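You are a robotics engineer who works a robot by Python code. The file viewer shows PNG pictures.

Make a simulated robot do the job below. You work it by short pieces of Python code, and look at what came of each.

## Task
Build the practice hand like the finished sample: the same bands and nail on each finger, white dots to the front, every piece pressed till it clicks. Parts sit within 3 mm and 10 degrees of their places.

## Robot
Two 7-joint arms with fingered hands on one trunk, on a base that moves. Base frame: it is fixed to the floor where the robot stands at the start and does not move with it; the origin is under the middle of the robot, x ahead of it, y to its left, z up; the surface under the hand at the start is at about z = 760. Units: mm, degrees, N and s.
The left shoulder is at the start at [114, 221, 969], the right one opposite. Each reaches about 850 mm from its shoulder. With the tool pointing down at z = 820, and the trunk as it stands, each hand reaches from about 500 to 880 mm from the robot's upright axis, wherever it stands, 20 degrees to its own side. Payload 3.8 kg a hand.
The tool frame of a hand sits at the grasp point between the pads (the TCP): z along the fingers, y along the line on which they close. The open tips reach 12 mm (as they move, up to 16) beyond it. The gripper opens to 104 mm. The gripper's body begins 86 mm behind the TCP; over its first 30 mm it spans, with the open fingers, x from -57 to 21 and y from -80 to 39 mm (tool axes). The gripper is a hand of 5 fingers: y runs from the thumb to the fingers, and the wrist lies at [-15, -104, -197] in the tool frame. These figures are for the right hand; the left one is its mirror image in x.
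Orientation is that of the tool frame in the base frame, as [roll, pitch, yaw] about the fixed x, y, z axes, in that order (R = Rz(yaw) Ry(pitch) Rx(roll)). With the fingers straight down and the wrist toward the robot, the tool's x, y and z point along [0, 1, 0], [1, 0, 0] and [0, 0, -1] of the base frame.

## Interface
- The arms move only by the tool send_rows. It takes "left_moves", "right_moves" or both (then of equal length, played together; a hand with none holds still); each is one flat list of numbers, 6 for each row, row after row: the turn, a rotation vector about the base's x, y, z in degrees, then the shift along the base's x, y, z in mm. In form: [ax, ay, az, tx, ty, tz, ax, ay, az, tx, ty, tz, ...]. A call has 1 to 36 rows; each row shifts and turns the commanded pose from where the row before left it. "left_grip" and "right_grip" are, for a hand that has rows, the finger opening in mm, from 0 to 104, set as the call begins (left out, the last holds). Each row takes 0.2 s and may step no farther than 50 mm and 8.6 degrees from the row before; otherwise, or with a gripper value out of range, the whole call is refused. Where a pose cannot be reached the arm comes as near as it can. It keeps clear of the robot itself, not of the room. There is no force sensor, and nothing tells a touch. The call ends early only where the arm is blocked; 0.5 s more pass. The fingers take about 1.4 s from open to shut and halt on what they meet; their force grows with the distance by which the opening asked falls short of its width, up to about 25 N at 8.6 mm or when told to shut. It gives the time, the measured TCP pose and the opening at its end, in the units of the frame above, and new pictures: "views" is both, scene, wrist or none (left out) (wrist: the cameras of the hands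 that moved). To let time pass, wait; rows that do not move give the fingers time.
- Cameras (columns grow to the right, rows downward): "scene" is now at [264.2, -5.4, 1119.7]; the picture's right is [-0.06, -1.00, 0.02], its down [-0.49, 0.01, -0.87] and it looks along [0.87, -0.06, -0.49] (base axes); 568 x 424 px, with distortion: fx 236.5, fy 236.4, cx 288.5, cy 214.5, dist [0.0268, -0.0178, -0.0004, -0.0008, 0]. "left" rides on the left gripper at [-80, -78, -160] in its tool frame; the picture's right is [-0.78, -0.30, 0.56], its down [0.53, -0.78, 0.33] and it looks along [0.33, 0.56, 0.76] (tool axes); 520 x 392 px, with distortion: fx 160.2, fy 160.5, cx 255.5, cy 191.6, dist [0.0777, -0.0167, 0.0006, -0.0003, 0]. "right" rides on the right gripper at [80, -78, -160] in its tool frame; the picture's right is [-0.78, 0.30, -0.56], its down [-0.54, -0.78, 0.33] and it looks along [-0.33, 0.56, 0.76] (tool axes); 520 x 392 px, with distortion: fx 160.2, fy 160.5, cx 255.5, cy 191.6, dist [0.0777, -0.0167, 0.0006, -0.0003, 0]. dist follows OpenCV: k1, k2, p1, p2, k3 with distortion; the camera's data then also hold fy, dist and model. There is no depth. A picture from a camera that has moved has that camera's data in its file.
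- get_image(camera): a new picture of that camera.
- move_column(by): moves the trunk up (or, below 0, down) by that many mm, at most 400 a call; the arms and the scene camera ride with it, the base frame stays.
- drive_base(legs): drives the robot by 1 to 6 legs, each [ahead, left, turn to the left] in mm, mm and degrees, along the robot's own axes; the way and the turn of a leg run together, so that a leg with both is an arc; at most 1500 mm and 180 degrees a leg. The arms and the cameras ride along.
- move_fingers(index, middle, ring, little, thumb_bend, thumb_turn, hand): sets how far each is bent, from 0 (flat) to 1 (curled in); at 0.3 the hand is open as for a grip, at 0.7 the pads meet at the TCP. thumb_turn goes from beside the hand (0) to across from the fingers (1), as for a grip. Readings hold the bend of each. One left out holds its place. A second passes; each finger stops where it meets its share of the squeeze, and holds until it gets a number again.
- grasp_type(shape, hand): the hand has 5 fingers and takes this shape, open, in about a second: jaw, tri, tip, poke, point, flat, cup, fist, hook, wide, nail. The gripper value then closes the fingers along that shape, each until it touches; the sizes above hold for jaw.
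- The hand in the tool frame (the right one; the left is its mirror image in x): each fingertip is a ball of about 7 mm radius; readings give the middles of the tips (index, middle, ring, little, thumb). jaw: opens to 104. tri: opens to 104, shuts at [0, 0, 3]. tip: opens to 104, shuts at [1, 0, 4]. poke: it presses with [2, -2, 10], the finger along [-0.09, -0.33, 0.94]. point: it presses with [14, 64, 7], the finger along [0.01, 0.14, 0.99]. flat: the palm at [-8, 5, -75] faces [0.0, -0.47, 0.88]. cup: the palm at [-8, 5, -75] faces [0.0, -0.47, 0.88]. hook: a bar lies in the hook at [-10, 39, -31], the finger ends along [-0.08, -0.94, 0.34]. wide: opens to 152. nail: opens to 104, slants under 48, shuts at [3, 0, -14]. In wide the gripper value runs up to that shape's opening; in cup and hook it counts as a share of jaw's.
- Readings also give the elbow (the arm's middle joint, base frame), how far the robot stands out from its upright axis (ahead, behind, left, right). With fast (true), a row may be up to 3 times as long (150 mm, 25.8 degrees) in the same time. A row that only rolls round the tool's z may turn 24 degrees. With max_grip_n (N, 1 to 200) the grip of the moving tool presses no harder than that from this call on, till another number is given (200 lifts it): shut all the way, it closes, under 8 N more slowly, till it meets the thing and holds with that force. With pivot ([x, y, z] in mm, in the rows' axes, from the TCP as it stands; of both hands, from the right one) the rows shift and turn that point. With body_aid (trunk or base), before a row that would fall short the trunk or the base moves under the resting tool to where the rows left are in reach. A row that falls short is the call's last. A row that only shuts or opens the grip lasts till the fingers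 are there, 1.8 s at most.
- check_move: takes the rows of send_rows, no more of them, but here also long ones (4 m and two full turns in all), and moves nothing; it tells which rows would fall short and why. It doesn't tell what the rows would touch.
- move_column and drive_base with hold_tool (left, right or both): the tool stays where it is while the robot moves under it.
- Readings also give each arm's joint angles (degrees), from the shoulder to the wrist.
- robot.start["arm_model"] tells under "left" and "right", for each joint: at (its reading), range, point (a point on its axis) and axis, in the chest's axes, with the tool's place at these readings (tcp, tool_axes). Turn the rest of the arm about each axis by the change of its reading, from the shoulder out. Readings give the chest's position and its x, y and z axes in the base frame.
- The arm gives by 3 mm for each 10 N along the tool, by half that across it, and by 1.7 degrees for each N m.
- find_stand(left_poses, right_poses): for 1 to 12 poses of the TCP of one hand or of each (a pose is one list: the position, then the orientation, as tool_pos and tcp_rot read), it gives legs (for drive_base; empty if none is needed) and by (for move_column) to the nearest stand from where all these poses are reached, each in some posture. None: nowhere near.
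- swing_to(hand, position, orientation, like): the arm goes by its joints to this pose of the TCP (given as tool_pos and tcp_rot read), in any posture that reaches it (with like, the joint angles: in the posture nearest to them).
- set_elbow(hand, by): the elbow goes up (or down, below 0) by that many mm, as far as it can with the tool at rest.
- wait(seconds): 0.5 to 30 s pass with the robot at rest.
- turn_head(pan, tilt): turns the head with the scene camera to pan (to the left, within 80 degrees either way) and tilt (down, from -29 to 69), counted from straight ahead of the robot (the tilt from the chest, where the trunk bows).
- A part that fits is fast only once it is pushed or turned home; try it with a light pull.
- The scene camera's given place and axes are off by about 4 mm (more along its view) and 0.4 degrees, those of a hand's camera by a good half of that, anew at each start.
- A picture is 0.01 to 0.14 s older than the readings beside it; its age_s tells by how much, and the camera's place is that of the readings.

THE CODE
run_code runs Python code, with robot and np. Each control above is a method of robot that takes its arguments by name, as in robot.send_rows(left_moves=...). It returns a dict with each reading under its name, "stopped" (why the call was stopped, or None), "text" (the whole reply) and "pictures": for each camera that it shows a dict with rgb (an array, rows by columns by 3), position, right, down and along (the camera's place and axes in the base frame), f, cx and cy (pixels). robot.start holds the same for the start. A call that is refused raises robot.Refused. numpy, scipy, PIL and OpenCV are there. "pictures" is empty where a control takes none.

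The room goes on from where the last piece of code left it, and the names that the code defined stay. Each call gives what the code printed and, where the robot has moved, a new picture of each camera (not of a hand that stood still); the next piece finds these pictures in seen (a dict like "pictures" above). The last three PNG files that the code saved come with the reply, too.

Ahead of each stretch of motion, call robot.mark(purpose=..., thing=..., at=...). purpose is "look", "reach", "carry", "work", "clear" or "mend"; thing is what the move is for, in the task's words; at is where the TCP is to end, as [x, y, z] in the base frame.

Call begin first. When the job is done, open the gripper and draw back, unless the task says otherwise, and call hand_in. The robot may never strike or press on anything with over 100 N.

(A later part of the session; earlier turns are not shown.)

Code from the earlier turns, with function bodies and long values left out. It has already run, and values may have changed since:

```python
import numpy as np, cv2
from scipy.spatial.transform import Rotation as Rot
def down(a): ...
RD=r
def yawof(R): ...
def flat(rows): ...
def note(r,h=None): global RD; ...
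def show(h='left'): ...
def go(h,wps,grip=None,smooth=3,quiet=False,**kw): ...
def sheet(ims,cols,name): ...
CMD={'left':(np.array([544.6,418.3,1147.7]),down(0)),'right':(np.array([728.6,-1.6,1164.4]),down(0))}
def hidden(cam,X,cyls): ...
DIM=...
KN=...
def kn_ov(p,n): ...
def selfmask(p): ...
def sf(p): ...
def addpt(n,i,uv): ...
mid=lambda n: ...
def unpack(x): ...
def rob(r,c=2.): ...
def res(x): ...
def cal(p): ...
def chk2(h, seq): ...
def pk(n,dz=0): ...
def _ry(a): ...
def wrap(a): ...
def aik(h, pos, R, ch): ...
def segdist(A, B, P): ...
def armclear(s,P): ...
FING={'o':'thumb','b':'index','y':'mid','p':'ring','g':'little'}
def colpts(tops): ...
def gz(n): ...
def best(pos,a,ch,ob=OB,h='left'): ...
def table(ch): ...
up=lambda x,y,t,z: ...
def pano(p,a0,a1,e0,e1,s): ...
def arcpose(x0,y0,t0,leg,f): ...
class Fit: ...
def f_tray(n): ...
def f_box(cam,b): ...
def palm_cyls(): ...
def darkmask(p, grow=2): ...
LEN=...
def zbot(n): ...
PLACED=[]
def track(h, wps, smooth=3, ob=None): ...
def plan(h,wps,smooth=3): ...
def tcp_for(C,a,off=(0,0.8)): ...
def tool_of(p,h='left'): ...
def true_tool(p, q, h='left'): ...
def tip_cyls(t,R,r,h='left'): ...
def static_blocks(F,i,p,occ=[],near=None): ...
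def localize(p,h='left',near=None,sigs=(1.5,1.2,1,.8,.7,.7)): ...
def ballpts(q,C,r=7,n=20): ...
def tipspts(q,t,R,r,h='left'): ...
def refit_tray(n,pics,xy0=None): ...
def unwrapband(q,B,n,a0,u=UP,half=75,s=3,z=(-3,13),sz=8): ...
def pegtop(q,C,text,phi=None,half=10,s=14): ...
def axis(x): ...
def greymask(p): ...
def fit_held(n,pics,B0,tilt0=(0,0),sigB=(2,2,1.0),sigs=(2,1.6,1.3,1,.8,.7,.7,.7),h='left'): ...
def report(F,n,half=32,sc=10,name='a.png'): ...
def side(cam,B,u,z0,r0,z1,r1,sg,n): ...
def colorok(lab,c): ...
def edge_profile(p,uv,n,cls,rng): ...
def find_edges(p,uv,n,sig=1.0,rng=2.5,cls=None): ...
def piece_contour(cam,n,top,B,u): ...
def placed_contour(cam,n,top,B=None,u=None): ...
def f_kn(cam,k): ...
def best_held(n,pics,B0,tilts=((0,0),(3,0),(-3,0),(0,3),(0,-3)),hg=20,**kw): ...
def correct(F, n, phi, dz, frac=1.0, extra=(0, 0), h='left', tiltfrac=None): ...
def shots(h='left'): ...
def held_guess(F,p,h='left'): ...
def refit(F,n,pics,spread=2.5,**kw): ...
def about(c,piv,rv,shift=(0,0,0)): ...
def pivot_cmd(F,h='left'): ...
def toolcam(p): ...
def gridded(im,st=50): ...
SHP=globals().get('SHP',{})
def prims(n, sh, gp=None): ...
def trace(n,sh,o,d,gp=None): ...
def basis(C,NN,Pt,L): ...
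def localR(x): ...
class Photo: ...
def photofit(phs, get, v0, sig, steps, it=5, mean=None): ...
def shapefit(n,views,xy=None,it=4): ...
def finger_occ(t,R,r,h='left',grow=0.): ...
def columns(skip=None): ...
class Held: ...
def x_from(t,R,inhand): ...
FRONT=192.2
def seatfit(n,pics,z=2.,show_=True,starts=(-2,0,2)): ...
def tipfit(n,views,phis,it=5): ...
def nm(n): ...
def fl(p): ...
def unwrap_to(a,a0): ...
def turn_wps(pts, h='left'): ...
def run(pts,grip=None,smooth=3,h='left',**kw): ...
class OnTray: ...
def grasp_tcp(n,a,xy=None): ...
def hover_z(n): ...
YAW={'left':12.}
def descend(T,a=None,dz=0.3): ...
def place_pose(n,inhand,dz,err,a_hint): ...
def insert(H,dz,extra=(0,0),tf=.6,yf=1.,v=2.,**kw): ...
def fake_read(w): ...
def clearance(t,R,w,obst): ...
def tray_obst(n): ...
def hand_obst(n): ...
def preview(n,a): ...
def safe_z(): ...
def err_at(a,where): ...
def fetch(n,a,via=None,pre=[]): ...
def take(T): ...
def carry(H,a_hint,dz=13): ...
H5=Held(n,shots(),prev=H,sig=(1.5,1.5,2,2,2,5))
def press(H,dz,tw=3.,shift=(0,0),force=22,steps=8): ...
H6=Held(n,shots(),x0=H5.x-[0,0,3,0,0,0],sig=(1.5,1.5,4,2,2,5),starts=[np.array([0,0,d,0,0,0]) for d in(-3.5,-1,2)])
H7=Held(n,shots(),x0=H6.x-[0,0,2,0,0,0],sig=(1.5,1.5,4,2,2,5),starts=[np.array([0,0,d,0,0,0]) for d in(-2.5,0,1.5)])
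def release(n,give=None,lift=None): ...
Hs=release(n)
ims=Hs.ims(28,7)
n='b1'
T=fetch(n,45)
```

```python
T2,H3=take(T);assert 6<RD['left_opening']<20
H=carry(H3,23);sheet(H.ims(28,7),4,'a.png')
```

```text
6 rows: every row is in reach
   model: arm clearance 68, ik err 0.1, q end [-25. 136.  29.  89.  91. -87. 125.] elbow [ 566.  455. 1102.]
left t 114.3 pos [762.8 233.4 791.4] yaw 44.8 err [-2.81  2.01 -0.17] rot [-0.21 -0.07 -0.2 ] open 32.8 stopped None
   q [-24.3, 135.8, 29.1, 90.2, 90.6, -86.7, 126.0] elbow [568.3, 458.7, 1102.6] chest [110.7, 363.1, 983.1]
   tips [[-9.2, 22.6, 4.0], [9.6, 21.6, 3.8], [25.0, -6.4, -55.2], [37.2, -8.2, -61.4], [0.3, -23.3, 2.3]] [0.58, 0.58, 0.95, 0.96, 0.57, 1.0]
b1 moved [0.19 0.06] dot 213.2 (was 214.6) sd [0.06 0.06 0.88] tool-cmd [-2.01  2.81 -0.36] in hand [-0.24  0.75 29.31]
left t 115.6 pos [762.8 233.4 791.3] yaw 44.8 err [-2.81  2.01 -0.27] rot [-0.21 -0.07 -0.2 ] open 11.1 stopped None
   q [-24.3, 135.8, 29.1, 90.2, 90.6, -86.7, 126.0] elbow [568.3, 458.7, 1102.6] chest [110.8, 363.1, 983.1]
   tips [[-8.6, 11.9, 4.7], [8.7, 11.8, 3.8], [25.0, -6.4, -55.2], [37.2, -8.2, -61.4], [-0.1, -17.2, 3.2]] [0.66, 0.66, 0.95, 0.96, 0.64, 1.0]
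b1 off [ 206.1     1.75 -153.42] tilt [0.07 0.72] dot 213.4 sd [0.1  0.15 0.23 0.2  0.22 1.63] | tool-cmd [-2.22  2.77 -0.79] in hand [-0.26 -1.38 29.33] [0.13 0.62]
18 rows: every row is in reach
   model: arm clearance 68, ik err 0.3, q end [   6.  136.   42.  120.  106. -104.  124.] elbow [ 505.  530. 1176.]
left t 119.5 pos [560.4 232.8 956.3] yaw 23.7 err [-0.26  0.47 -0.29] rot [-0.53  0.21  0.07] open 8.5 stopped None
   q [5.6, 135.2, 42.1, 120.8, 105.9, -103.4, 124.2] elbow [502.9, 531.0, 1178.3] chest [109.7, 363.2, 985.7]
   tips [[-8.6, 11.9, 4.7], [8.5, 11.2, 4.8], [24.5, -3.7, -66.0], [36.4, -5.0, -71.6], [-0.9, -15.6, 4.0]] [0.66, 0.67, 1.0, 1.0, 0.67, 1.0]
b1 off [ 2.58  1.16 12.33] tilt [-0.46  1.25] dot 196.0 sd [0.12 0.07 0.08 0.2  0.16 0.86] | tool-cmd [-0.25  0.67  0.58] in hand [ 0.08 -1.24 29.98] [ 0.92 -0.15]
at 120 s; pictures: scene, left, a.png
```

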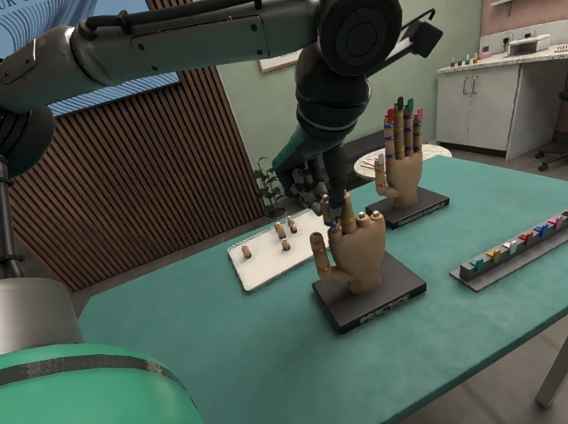

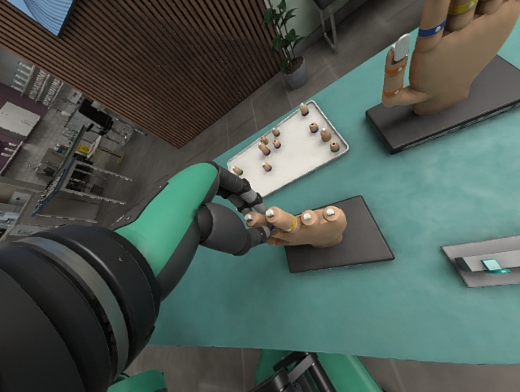

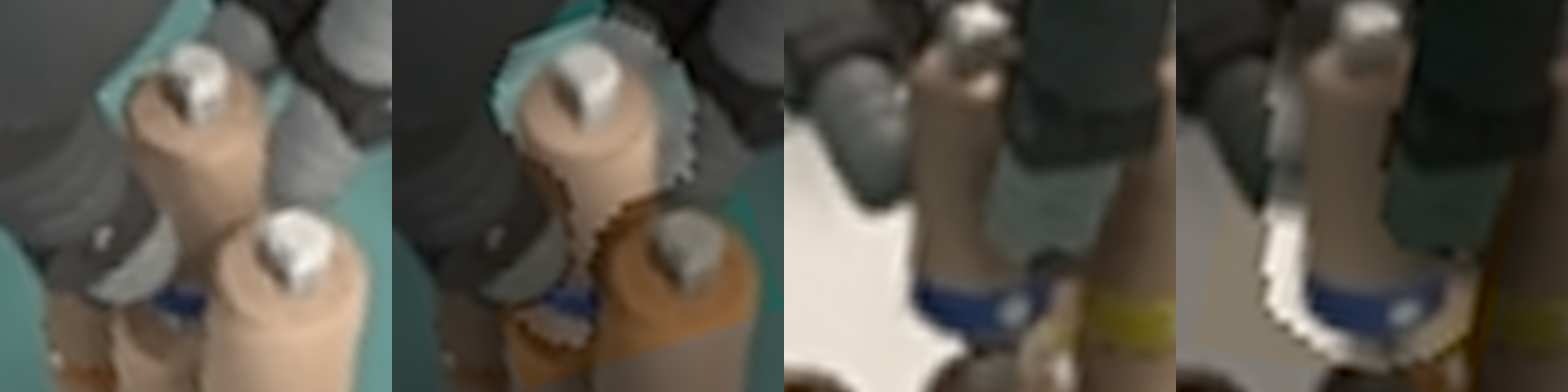

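```python
EX=np.array([-.4,0.05])
def trim(H,dz=10.3,tf=.6):
    pa,Ra=H.aim(dz,EX,tf,1.);go('left',[(pa,Ra,2.5,2.5)],smooth=2,quiet=True);YAW['left']=unwrap_to(yawof(Ra),YAW['left'])
    return Held(H.n,shots(),prev=H,sig=(2,2,1.5,2,2,4))
H=trim(H);ims=H.ims(28,7)
assert np.linalg.norm(H.off[:2]-EX)<1.4
insert(H,4.0,EX,.5,.7)
H5=Held(n,shots(),x0=np.r_[KN['index'][:2]+EX,zbot(n)+7,H.x[3:5]*.5,FRONT+1],sig=(1.5,1.5,2,2,2,4));sheet(ims+H5.ims(28,7),4,'a.png')
```

```text
b1 off [-1.22  0.22 10.7 ] tilt [0.29 0.5 ] dot 191.5 sd [0.14 0.08 0.09 0.23 0.19 0.99] | tool-cmd [-4.    0.53  1.29] in hand [-0.5   1.49 30.29] [0.49 0.51]
5 rows: every row is in reach
   model: arm clearance 155, ik err 0.0, q end [   4.  134.   43.  122.  104. -103.  122.] elbow [ 510.  528. 1173.]
left t 122.0 pos [557.  231.8 950.8] yaw 20.4 err [-1.58  1.38  2.94] rot [-0.6  -0.04  0.14] open 9.4 stopped None
   q [4.4, 134.4, 43.2, 122.1, 104.4, -103.1, 122.4] elbow [507.9, 533.2, 1171.1] chest [109.2, 363.2, 985.5]
   tips [[-8.6, 11.9, 4.7], [8.8, 11.3, 2.6], [24.5, -3.7, -66.0], [36.4, -5.0, -71.6], [-0.1, -16.6, 4.5]] [0.67, 0.68, 1.0, 1.0, 0.67, 1.0]
b1 off [-0.46 -0.01  7.19] tilt [-0.55  0.78] dot 191.3 sd [0.14 0.08 0.09 0.23 0.18 0.86] | tool-cmd [-2.46  1.02  3.12] in hand [-0.51 -0.14 28.92] [ 1.36 -0.06]
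at 122 s; pictures: scene, left, a.png
```

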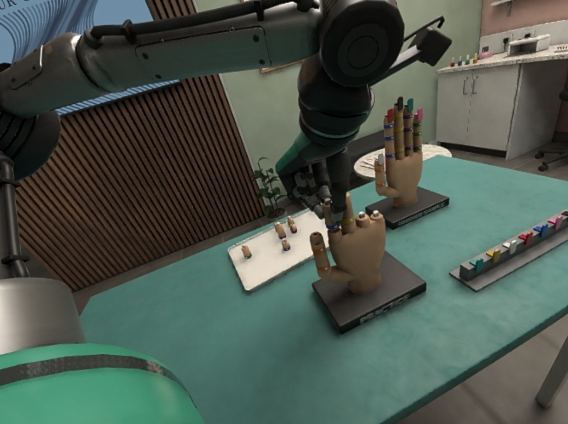

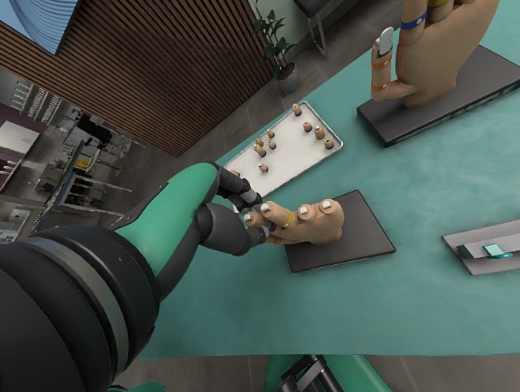

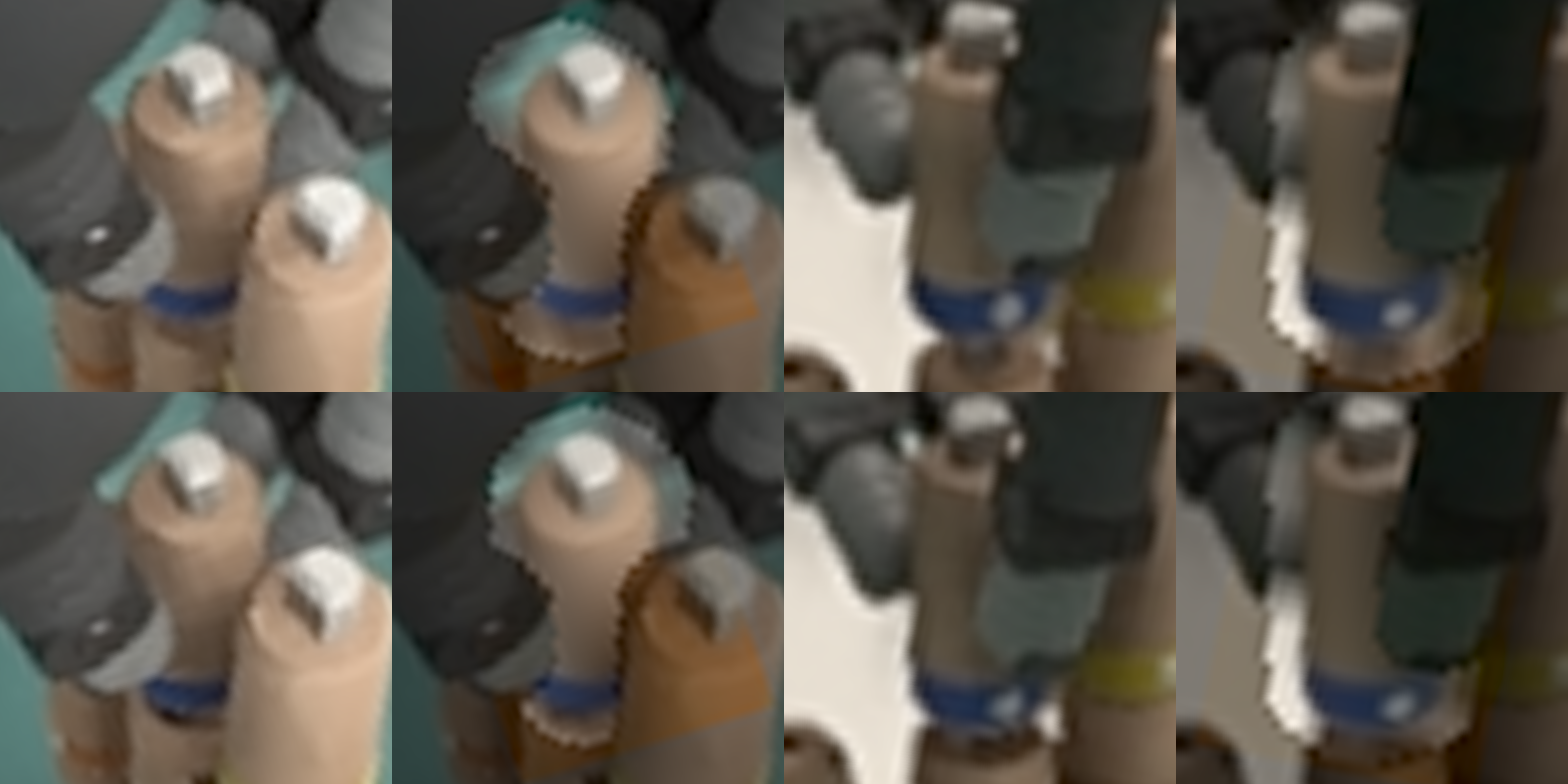

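```python
def press(H,dz,tw=2.5,shift=(0,0),force=22,steps=12,cyc=2):
    c0=CMD['left'];piv=c0[0]+H.x[:3]-H.t
    w=[about(c0,piv,(0,0,t),(shift[0]*min(1,f*3),shift[1]*min(1,f*3),-dz*f)) for f,t in zip(np.linspace(0,1,steps+1)[1:],tw*np.sin(np.linspace(0,2*np.pi*cyc,steps+1)[1:]))]
    rows=[];c=c0
    for p,R in w: rows.append(np.r_[Rot.from_matrix(R@c[1].T).as_rotvec(degrees=True),p-c[0]]);c=(p,R)
    t=robot.check_move(left_moves=flat(rows))['text']
    if 'every row is in reach' not in t: raise RuntimeError(t)
    r=robot.send_rows(left_moves=flat(rows),max_grip_n=force);CMD['left']=c;note(r,'left');show()
    k=KN[FING[H.n[0]]];return Held(H.n,shots(),x0=np.r_[k[:2]+EX,zbot(H.n)+1.5,0,0,FRONT],sig=(1.5,1.5,4,2,2,5),starts=[np.array([0,0,d,0,0,0]) for d in(-1,1.5,4)])
H7=press(H5,14);sheet(H7.ims(28,7),4,'a.png')
```

```text
left t 124.7 pos [555.  232.9 943.5] yaw 20.2 err [-3.58  2.48  9.64] rot [-0.76 -0.21 -0.06] open 8.1 stopped None
   q [4.3, 134.2, 42.3, 123.3, 103.8, -101.9, 123.2] elbow [509.8, 531.4, 1172.0] chest [107.3, 366.1, 984.4]
   tips [[-10.3, 11.9, 4.3], [10.3, 7.9, 3.3], [26.4, -4.0, -64.9], [36.4, -5.0, -71.6], [-1.3, -12.9, 2.6]] [0.65, 0.7, 1.0, 1.0, 0.65, 1.0]
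     [556.9  230.77 916.03   0.92   1.74 188.15] 1041
     [556.73 230.8  916.06   1.15   1.68 188.5 ] 1036
     [556.18 231.   916.46   1.82   1.3  188.6 ] 1075
b1 off [ 0.09 -0.36  1.2 ] tilt [1.15 1.68] dot 188.5 sd [0.15 0.09 0.08 0.21 0.16 0.84] | tool-cmd [-4.27  0.87  9.51] in hand [-1.35  1.95 27.3 ] [1.3  1.97]
at 125 s; pictures: scene, left, a.png
```

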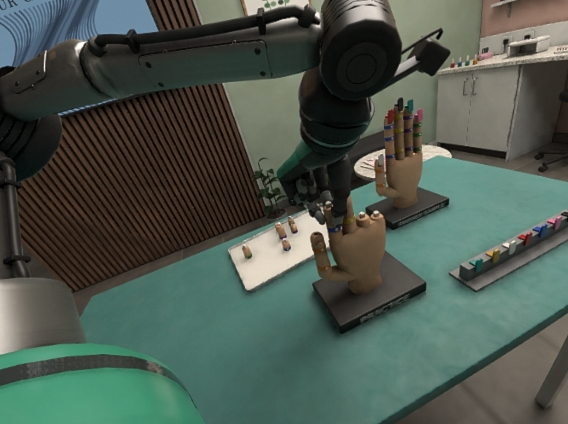

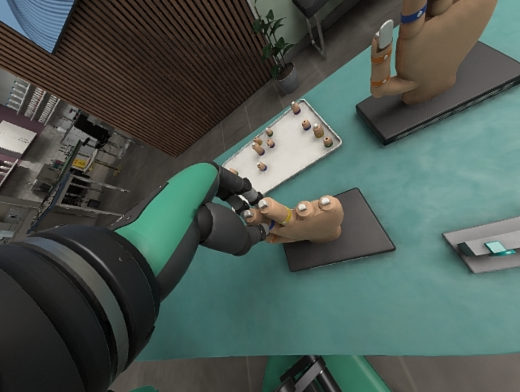

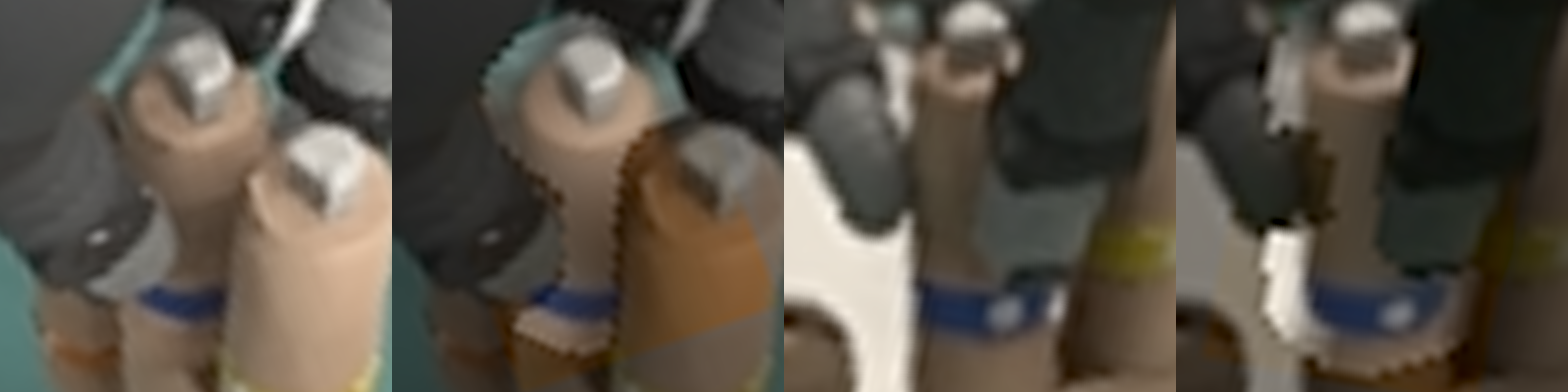

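```python
Hs=release(n,9.0);ims=Hs.ims(28,7)
assert Hs.off[2]<1.6
for a in (-114,-124,-130): preview('p1',a)
n='p1';T=fetch(n,-126);sheet(ims+T.ims(28,7),4,'a.png')
```

```text
7 rows: every row is in reach
   model: arm clearance 151, ik err 0.2, q end [   8.  136.   45.  115.  107. -107.  116.] elbow [ 496.  535. 1183.]
     [555.68 231.08 916.14   2.44   0.1  188.06] 949
     [555.67 231.09 916.12   2.46   0.09 188.06] 953
b1 off [-0.96 -0.08  1.28] tilt [2.44 0.1 ] dot 188.1 sd [0.11 0.08 0.08 0.21 0.16 0.89] | tool-cmd [-2.62  0.82  1.01] in hand [ 0.39 -0.18 87.81] [-1.04  2.23]
p1 pick yaw -114 clear (np.float64(0.4), 'p3') | place yaw 12 clear shut (np.float64(3.9), 'y1') open (np.float64(7.9), 'y1')
p1 pick yaw -124 clear (np.float64(4.1), 'p3') | place yaw 2 clear shut (np.float64(6.5), 'y1') open (np.float64(11.1), 'y1')
p1 pick yaw -130 clear (np.float64(6.6), 'p3') | place yaw -4 clear shut (np.float64(8.0), 'y1') open (np.float64(11.5), 'y1')
22 rows: every row is in reach
   model: arm clearance 195, ik err 0.2, q end [-29. 116.  34.  50. 152. -91. -99.] elbow [ 583.  536. 1042.]
left t 133.1 pos [810.3 330.3 829.8] yaw -125.8 err [-0.77  1.33 -2.2 ] rot [0.51 0.37 0.2 ] open 28.3 stopped None
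   q [-32.5, 115.0, 39.1, 50.0, 148.8, -92.0, -97.5] elbow [582.6, 537.3, 1038.5] chest [109.8, 364.7, 985.6]
   tips [[-9.3, 22.5, 4.1], [9.1, 22.3, 3.2], [25.3, -7.0, -55.6], [36.3, -7.4, -62.4], [0.4, -23.3, 3.1]] [0.58, 0.58, 0.95, 0.96, 0.59, 1.0]
p1 moved [-0.02  0.36] dot 65.3 (was 65.8) sd [0.06 0.09 1.07] tool-cmd [ 0.9   3.26 -2.51] in hand [ 0.82  3.1  67.58]
at 133 s; pictures: scene, right, left, a.png
```

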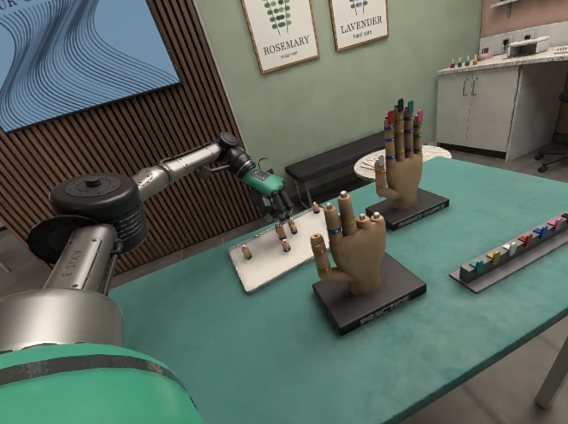

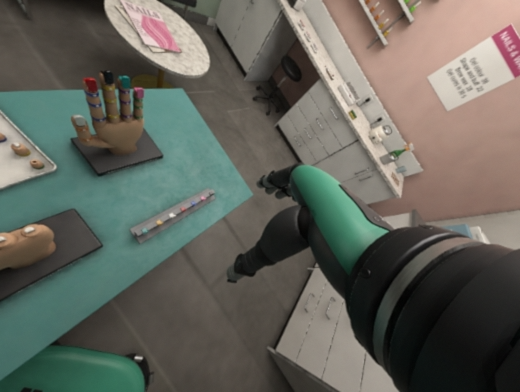

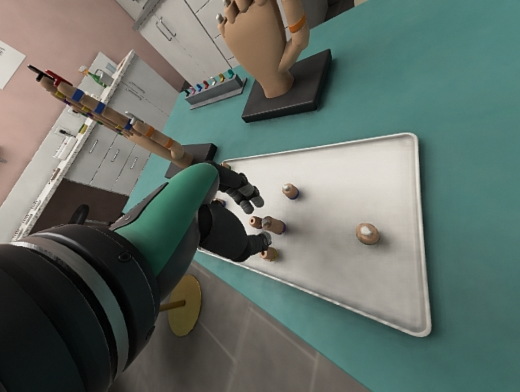

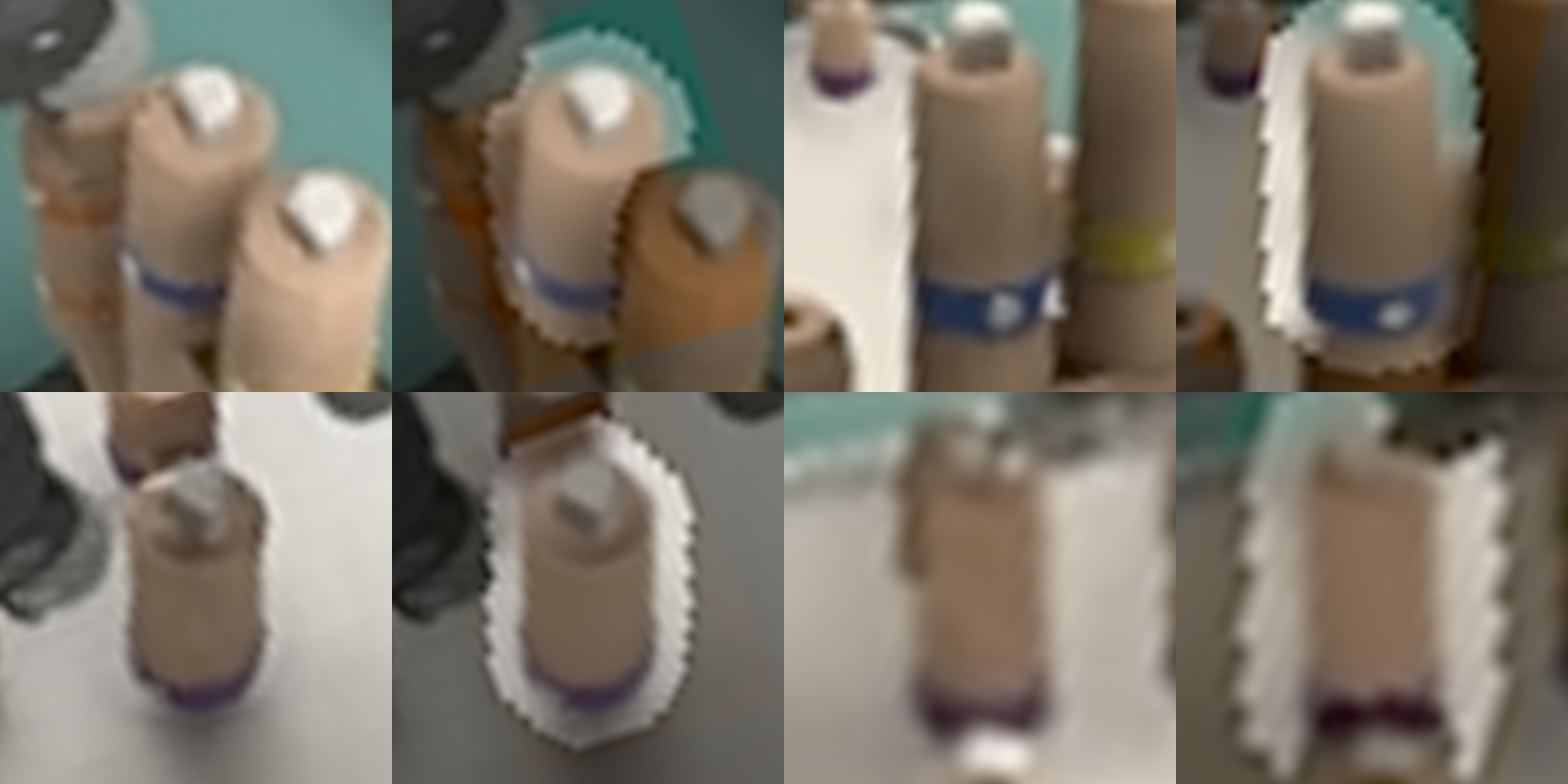

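```python
T2,H3=take(T);assert 5<RD['left_opening']<20
H=carry(H3,0);ims=H.ims(28,7)
def recheck(m,H,show_=False):
    k=KN[FING[m[0]]];x0=np.r_[k[0],k[1],zbot(m)+.7,0,0,FRONT];above=[(k[0],k[1],zbot(j),zbot(j)+LEN[j]+7,DIM[j][0]+1) for j in PLACED if j[0]==m[0] and j>m]
    oc=finger_occ(H.t,H.R,H.pics[0]['read'])+columns(FING[m[0]])+above+([(H.x[0],H.x[1],H.x[2],H.x[2]+LEN[H.n]+7,DIM[H.n][0]+1)] if H.n!=m else [])
    phs=[Photo(q,m,x0,SHP[m],oc) for q in H.Q];phs=[p for p in phs if p.m.sum()>60]
    v,sd,c=photofit(phs,lambda v,k:(v,SHP[m],None),x0,(1,1,2,3,3,6),[.3,.3,.4,.8,.8,3],6);top=v[:3]+axis(v)*LEN[m]
    print('   recheck',m,'off',v[:3]-[k[0],k[1],zbot(m)],'tilt',v[3:5],'dot %.1f'%v[5],'top',top-[k[0],k[1],zbot(m)+LEN[m]],'sd',sd);return v,[i for p in phs for i in p.pics(v[:3]+[0,0,LEN[m]*.5],28,7)]
v,im2=recheck('b1',H);v,im3=recheck('y1',H);sheet(ims+im2,4,'a.png')
```

```text
6 rows: every row is in reach
   model: arm clearance 225, ik err 0.1, q end [ -36.  114.   39.   52.  150.  -88. -100.] elbow [ 586.  540. 1025.]
left t 134.7 pos [808.7 330.1 791.4] yaw -125.7 err [-1.57  1.83 -1.92] rot [0.43 0.43 0.3 ] open 28.3 stopped None
   q [-36.3, 113.7, 39.0, 52.1, 149.5, -87.6, -99.6] elbow [584.9, 539.8, 1024.5] chest [109.8, 364.7, 985.6]
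   tips [[-9.3, 22.5, 4.1], [9.1, 22.3, 3.2], [25.3, -7.0, -55.6], [36.3, -7.4, -62.4], [0.4, -23.3, 3.1]] [0.58, 0.58, 0.95, 0.96, 0.59, 1.0]
p1 moved [-0.94 -0.84] dot 65.5 (was 65.8) sd [0.07 0.09 1.1 ] tool-cmd [ 0.97  2.66 -2.67] in hand [ 0.25  3.07 28.75]
left t 135.8 pos [808.7 330.1 791.6] yaw -125.7 err [-1.57  1.83 -1.72] rot [0.43 0.43 0.3 ] open 12.4 stopped None
   q [-36.3, 113.7, 38.9, 52.2, 149.5, -87.6, -99.6] elbow [584.9, 539.8, 1024.5] chest [109.9, 364.7, 985.6]
   tips [[-8.8, 11.5, 3.7], [8.9, 14.3, 4.1], [25.2, -7.1, -57.3], [35.9, -7.4, -63.0], [0.1, -14.5, 3.2]] [0.65, 0.65, 0.96, 0.97, 0.65, 1.0]
p1 off [ 242.52  146.24 -152.6 ] tilt [-0.79  0.07] dot 64.4 sd [0.2  0.22 0.27 0.33 0.38 2.64] | tool-cmd [ 0.88  2.42 -2.44] in hand [ 0.38  3.16 27.6 ] [-1.26  0.29]
26 rows: every row is in reach
   model: arm clearance 159, ik err 0.3, q end [  2. 137.  44. 118. 100. -92. 106.] elbow [ 509.  517. 1178.]
left t 141.4 pos [567.  182.9 955.1] yaw 2.1 err [ 0.15  1.69 -0.77] rot [-0.21  0.29 -0.27] open 12.8 stopped None
   q [0.5, 135.0, 45.9, 118.6, 98.5, -93.4, 106.6] elbow [514.1, 517.8, 1171.7] chest [109.1, 364.8, 986.7]
   tips [[-7.3, 12.3, 4.4], [9.0, 14.0, 3.3], [25.4, -3.9, -65.2], [36.8, -5.7, -70.9], [1.0, -13.0, 3.0]] [0.66, 0.65, 1.0, 1.0, 0.65, 1.0]
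p1 off [0.27 2.46 9.31] tilt [ 1.68 -0.47] dot 195.3 sd [0.11 0.11 0.13 0.19 0.19 0.78] | tool-cmd [-0.35  2.   -1.49] in hand [ 1.2   0.91 29.19] [-0.76  1.28]
   recheck b1 off [-0.42 -0.1   1.75] tilt [-1.83  0.88] dot 189.0 top [-1.69  0.51  1.73] sd [0.23 0.08 0.18 0.55 0.21 1.01]
   recheck y1 off [ 0.91 -0.49  0.12] tilt [-0.13  0.22] dot 196.7 top [ 0.81 -0.32  0.12] sd [0.24 0.15 0.27 0.62 0.29 2.07]
at 141 s; pictures: scene, left, a.png
```

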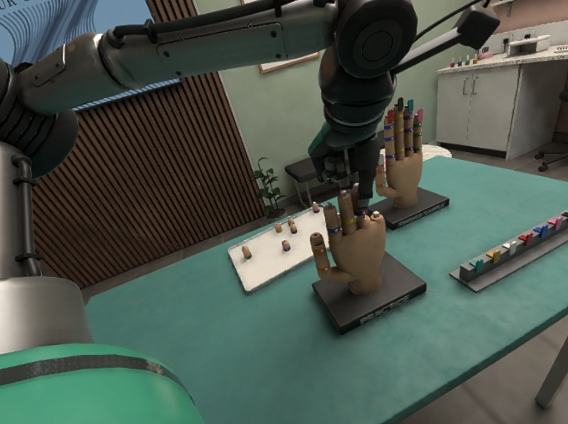

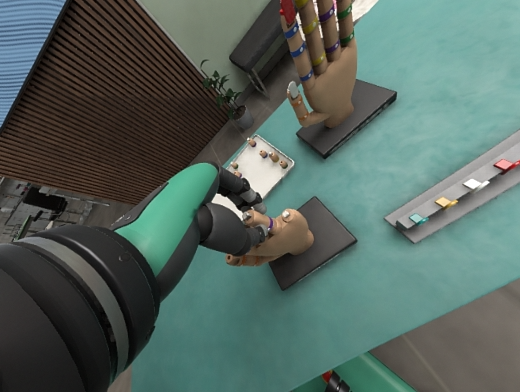

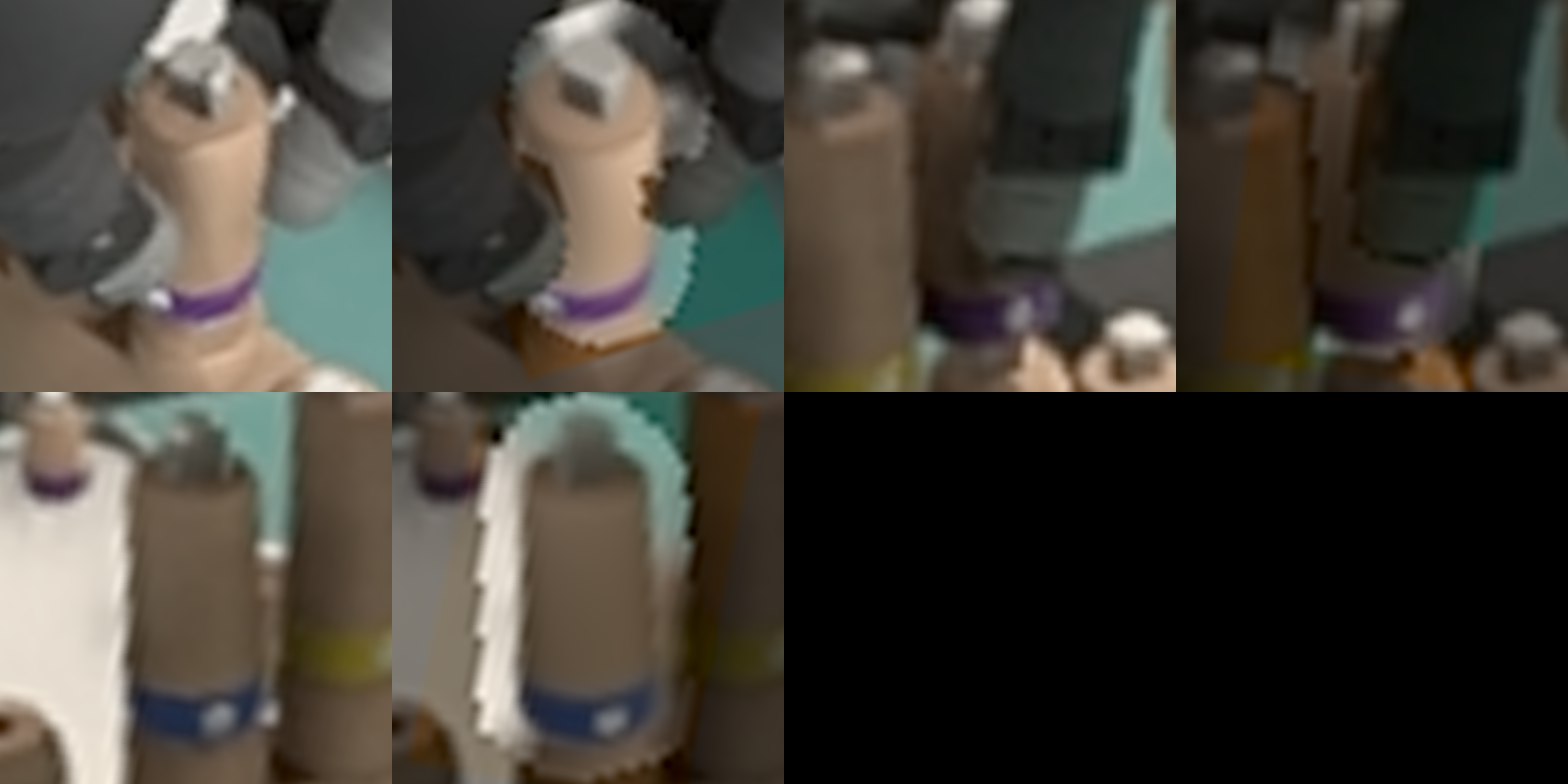

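```python
def seton(H,dz=4.0):
    n=H.n;insert(H,dz,EX,.5,.7);k=KN[FING[n[0]]]
    return Held(n,shots(),x0=np.r_[k[:2]+EX,zbot(n)+7,H.x[3:5]*.5,FRONT+wrap(H.x[5]-FRONT)*.3],sig=(1.5,1.5,2,2,2,4))
H=trim(H);ims=H.ims(28,7)
assert np.linalg.norm(H.off[:2]-EX)<1.4
H5=seton(H);sheet(ims+H5.ims(28,7),4,'a.png')
```

```text
p1 off [ 0.14 -0.22  9.75] tilt [ 0.81 -0.06] dot 193.1 sd [0.11 0.09 0.13 0.18 0.17 0.85] | tool-cmd [-1.17  1.55 -2.37] in hand [ 1.38  2.17 28.89] [-0.6   1.65]
5 rows: every row is in reach
   model: arm clearance 155, ik err 0.0, q end [  1. 134.  46. 121.  96. -91. 105.] elbow [ 516.  521. 1170.]
left t 143.8 pos [563.4 180.7 952.4] yaw -1.2 err [-1.46  1.38  1.32] rot [-0.35  0.11  0.21] open 12.8 stopped None
   q [1.0, 134.2, 45.7, 120.7, 96.2, -91.6, 105.3] elbow [515.6, 519.8, 1169.0] chest [108.7, 365.1, 986.8]
   tips [[-7.3, 12.3, 4.4], [9.0, 14.0, 3.3], [25.4, -3.9, -65.2], [36.8, -5.7, -70.9], [1.0, -13.0, 3.0]] [0.67, 0.65, 1.0, 1.0, 0.65, 1.0]
p1 off [-0.62  0.1   7.55] tilt [ 0.24 -0.44] dot 190.5 sd [0.11 0.11 0.13 0.18 0.19 0.82] | tool-cmd [-2.19  0.69  1.31] in hand [ 2.41  2.91 29.02] [-1.21  1.57]
at 144 s; pictures: scene, left, a.png
```

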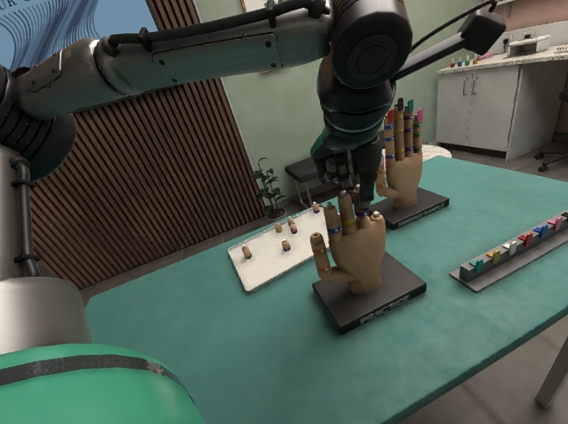

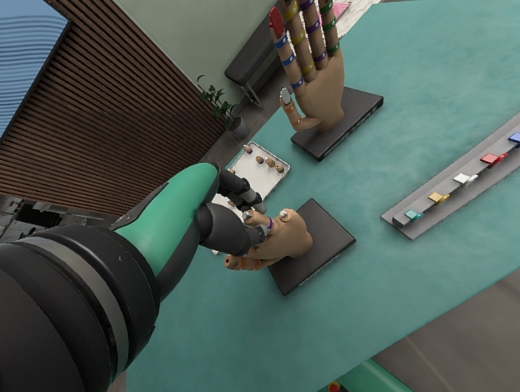

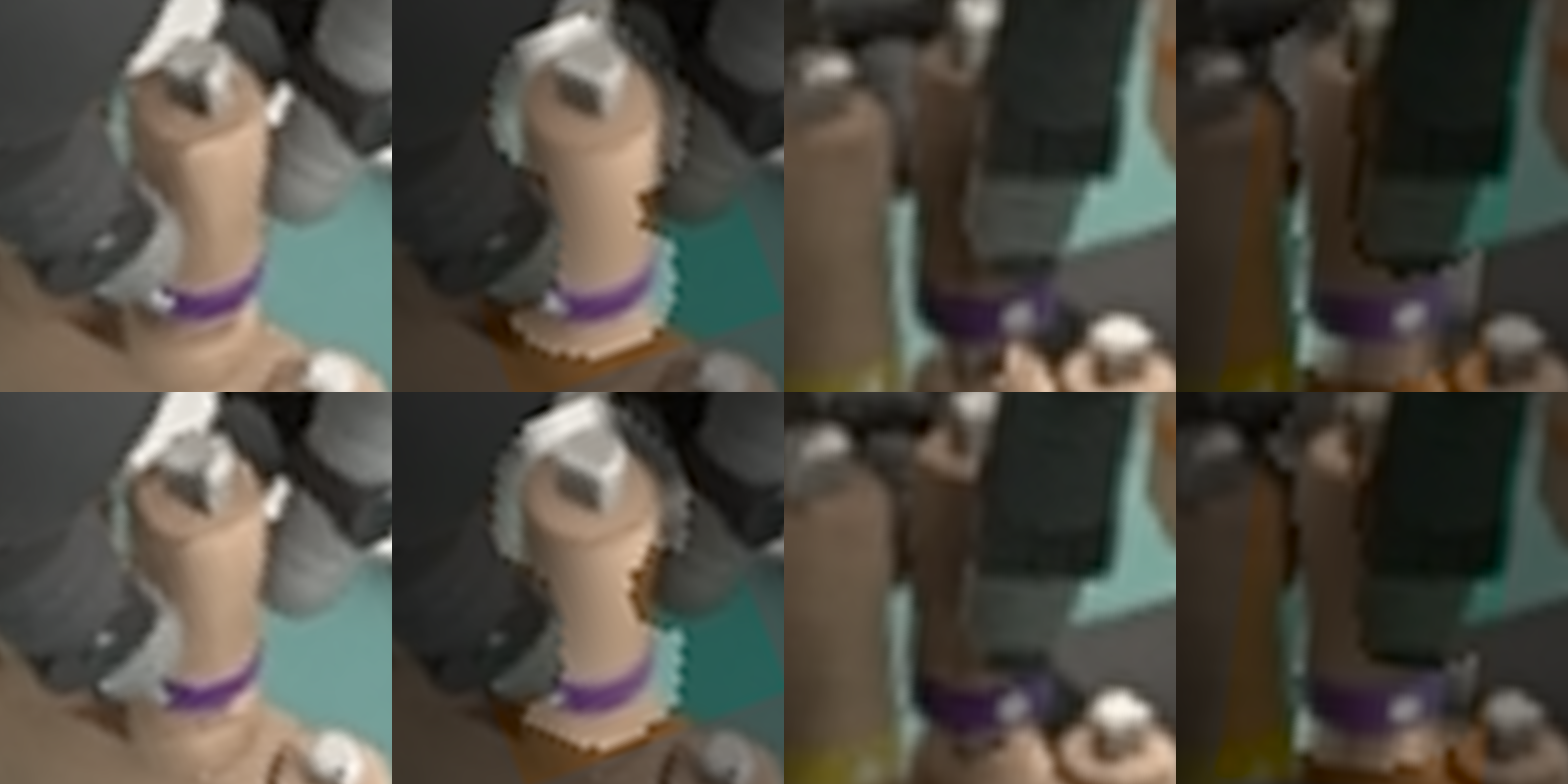

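```python
H7=press(H5,14.5,shift=(0.3,0));sheet(H7.ims(28,7),4,'a.png')
```

```text
left t 146.6 pos [563.  179.4 943.7] yaw -1.3 err [-2.16  0.08  7.12] rot [-0.86 -0.28  0.12] open 12.7 stopped None
   q [0.7, 134.1, 44.9, 121.9, 95.1, -90.5, 106.6] elbow [516.7, 521.3, 1167.7] chest [109.0, 364.6, 986.7]
   tips [[-8.7, 11.1, 2.9], [10.2, 13.8, 3.2], [25.4, -3.9, -65.2], [36.8, -5.7, -70.9], [2.2, -12.0, 1.8]] [0.68, 0.66, 1.0, 1.0, 0.65, 1.0]
     [566.62 182.65 916.94  -0.11  -1.21 190.98] 1202
     [566.42 182.48 917.33  -0.06  -1.05 190.97] 1187
     [565.   180.77 920.69   1.43   1.69 193.35] 1500
p1 off [-0.49  0.63  1.46] tilt [-0.06 -1.05] dot 191.0 sd [0.13 0.09 0.15 0.22 0.19 0.81] | tool-cmd [-3.24  0.87  6.96] in hand [ 2.92  3.67 26.28] [-2.21  1.68]
at 147 s; pictures: scene, left, a.png
```

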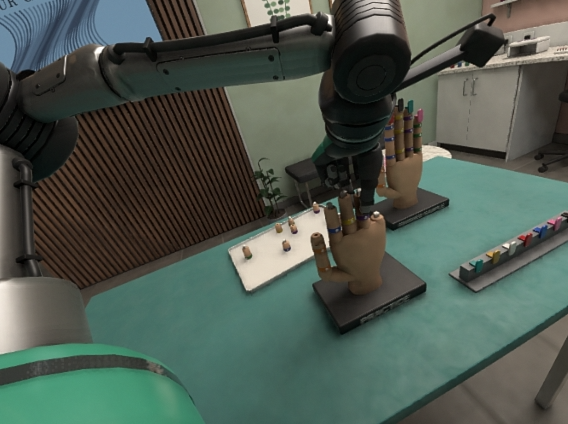

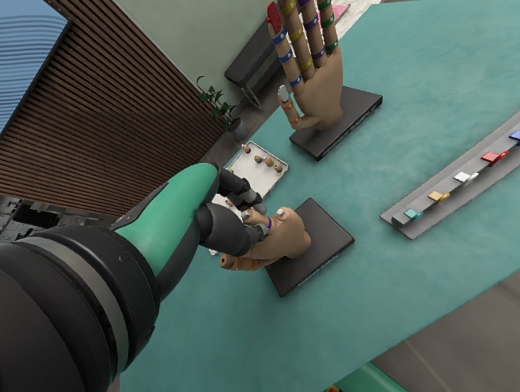

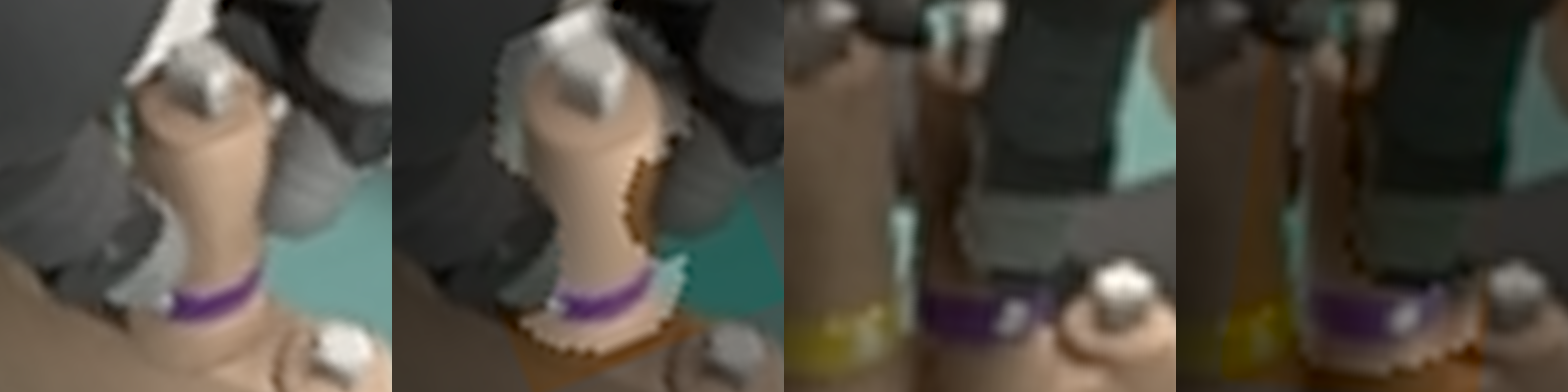

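```python
import inspect
Hs=release('p1',8.5)
sheet(Hs.ims(28,7),4,'a.png')
for m in ['b1','y1']:
    recheck(m,Hs)
preview('g1',-39)
```

```text
7 rows: every row is in reach
   model: arm clearance 150, ik err 0.2, q end [  3. 136.  48. 113. 101. -96.  98.] elbow [ 506.  523. 1181.]
     [566.68 182.29 916.67   0.36  -0.54 188.15] 888
     [566.38 182.41 917.15   0.75  -0.68 188.66] 896
p1 off [-0.22  0.44  0.8 ] tilt [ 0.36 -0.54] dot 188.1 sd [0.12 0.1  0.11 0.22 0.19 0.89] | tool-cmd [-0.45  0.32 -2.14] in hand [ 3.5   2.33 84.1 ] [-1.08  0.08]
   recheck b1 off [ 0.26 -0.29  0.93] tilt [-0.36  0.69] dot 189.4 top [0.01 0.19 0.93] sd [0.2  0.08 0.18 0.53 0.21 0.98]
   recheck y1 off [-0.56  0.34  0.67] tilt [ 0.32 -0.5 ] dot 196.1 top [-0.31 -0.05  0.67] sd [0.22 0.14 0.18 0.42 0.26 1.68]
g1 pick yaw -39 clear (np.float64(61.3), 'y3') | place yaw -0 clear shut (np.float64(7.0), 'p1') open (np.float64(11.6), 'p1')
at 150 s; pictures: scene, left, a.png
```

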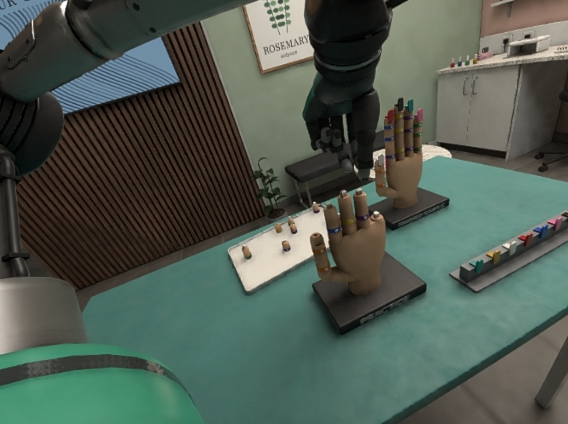

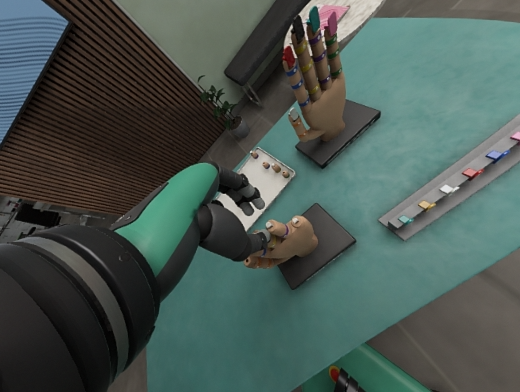

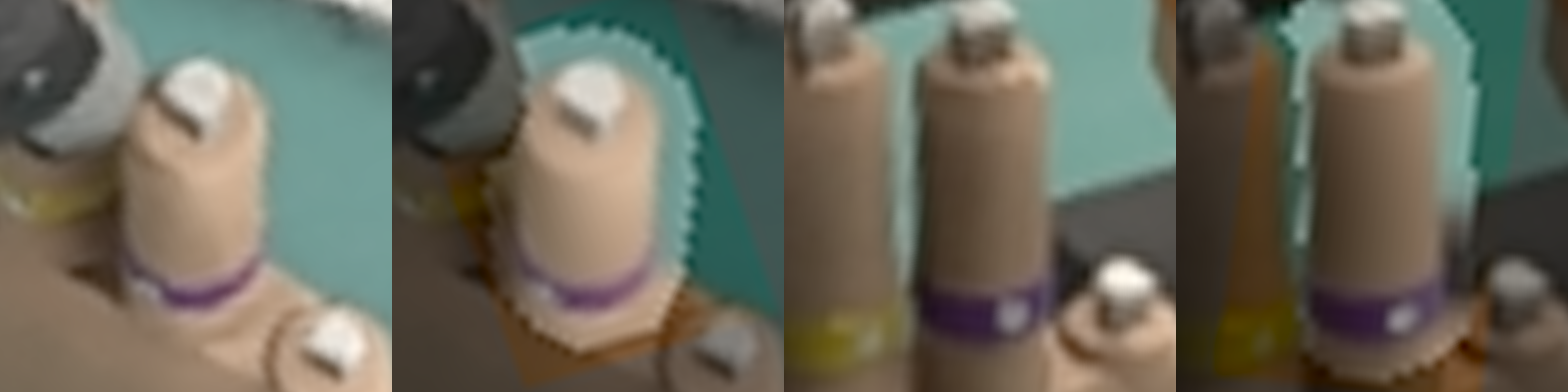

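```python
n='g1'
for a in (-45,-39,-33): preview(n,a)
T=fetch(n,-39);sheet(T.ims(),4,'a.png')
```

```text
g1 pick yaw -45 clear (np.float64(60.6), 'b2') | place yaw -6 clear shut (np.float64(8.1), 'p1') open (np.float64(10.8), 'p1')
g1 pick yaw -39 clear (np.float64(61.3), 'y3') | place yaw -0 clear shut (np.float64(7.0), 'p1') open (np.float64(11.6), 'p1')
g1 pick yaw -33 clear (np.float64(61.5), 'y3') | place yaw 6 clear shut (np.float64(5.5), 'p1') open (np.float64(9.8), 'p1')
13 rows: every row is in reach
   model: arm clearance 190, ik err 0.1, q end [ 11.  51.  52. 112.  58. -97.  -1.] elbow [485. 637. 806.]
clock: 153.0
left_tool_pos: [762.0, 419.8, 852.4]
left_tcp_rot: [-179.7, 0.4, 52.4]
left_opening: 31.6
left_shape: tri
left_bend: [0.58, 0.58, 0.95, 0.96, 0.58, 1.0]
left_fingertips: [[-8.6, 21.6, 3.6], [8.5, 23.2, 4.1], [24.9, -7.0, -55.4], [36.0, -8.7, -61.7], [-0.5, -22.8, 3.6]]
left_joint angles: [11.1, 56.2, 53.2, 112.8, 61.8, -98.9, 4.5]
left_elbow: [498.6, 642.7, 823.1]
right_tool_pos: [443.6, -49.8, 1162.7]
right_tcp_rot: [-179.8, 0.0, 39.0]
right_opening: 103.7
right_shape: jaw
right_bend: [0.3, 0.3, 0.3, 0.3, 0.3, 0.97]
right_fingertips: [[5.7, 57.9, 3.2], [-11.3, 59.1, 4.2], [-28.3, 58.9, 0.2], [-42.8, 57.5, -18.4], [-0.8, -59.4, 1.9]]
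right_joint angles: [146.9, 3.5, -67.9, 48.5, -106.3, 105.2, -137.5]
right_elbow: [116.9, 20.7, 1148.0]
left joints allow a turn about the tool's z of: [90.0, -70.0]
trunk travel left (down, up): [-75.0, 382.0]
robot x, y, heading: [65.4, 425.5, -50.7]
stands out: [685.0, 355.0, 609.0, 338.0]
chest position: [110.8, 363.4, 983.2]
chest axes: [[0.5849, -0.7219, -0.3699], [0.777, 0.6295, 0.0002], [0.2327, -0.2876, 0.9291]]
head pan, tilt: [46.1, 14.0]
stopped in row 12 (left hand): the arm was blocked; the commanded pose is now the measured one
Traceback (most recent call last):
  File "code86", line 3, in <module>
    T=fetch(n,-39);sheet(T.ims(),4,'a.png')
RuntimeError: stopped or short
at 153 s; pictures: scene, left
```

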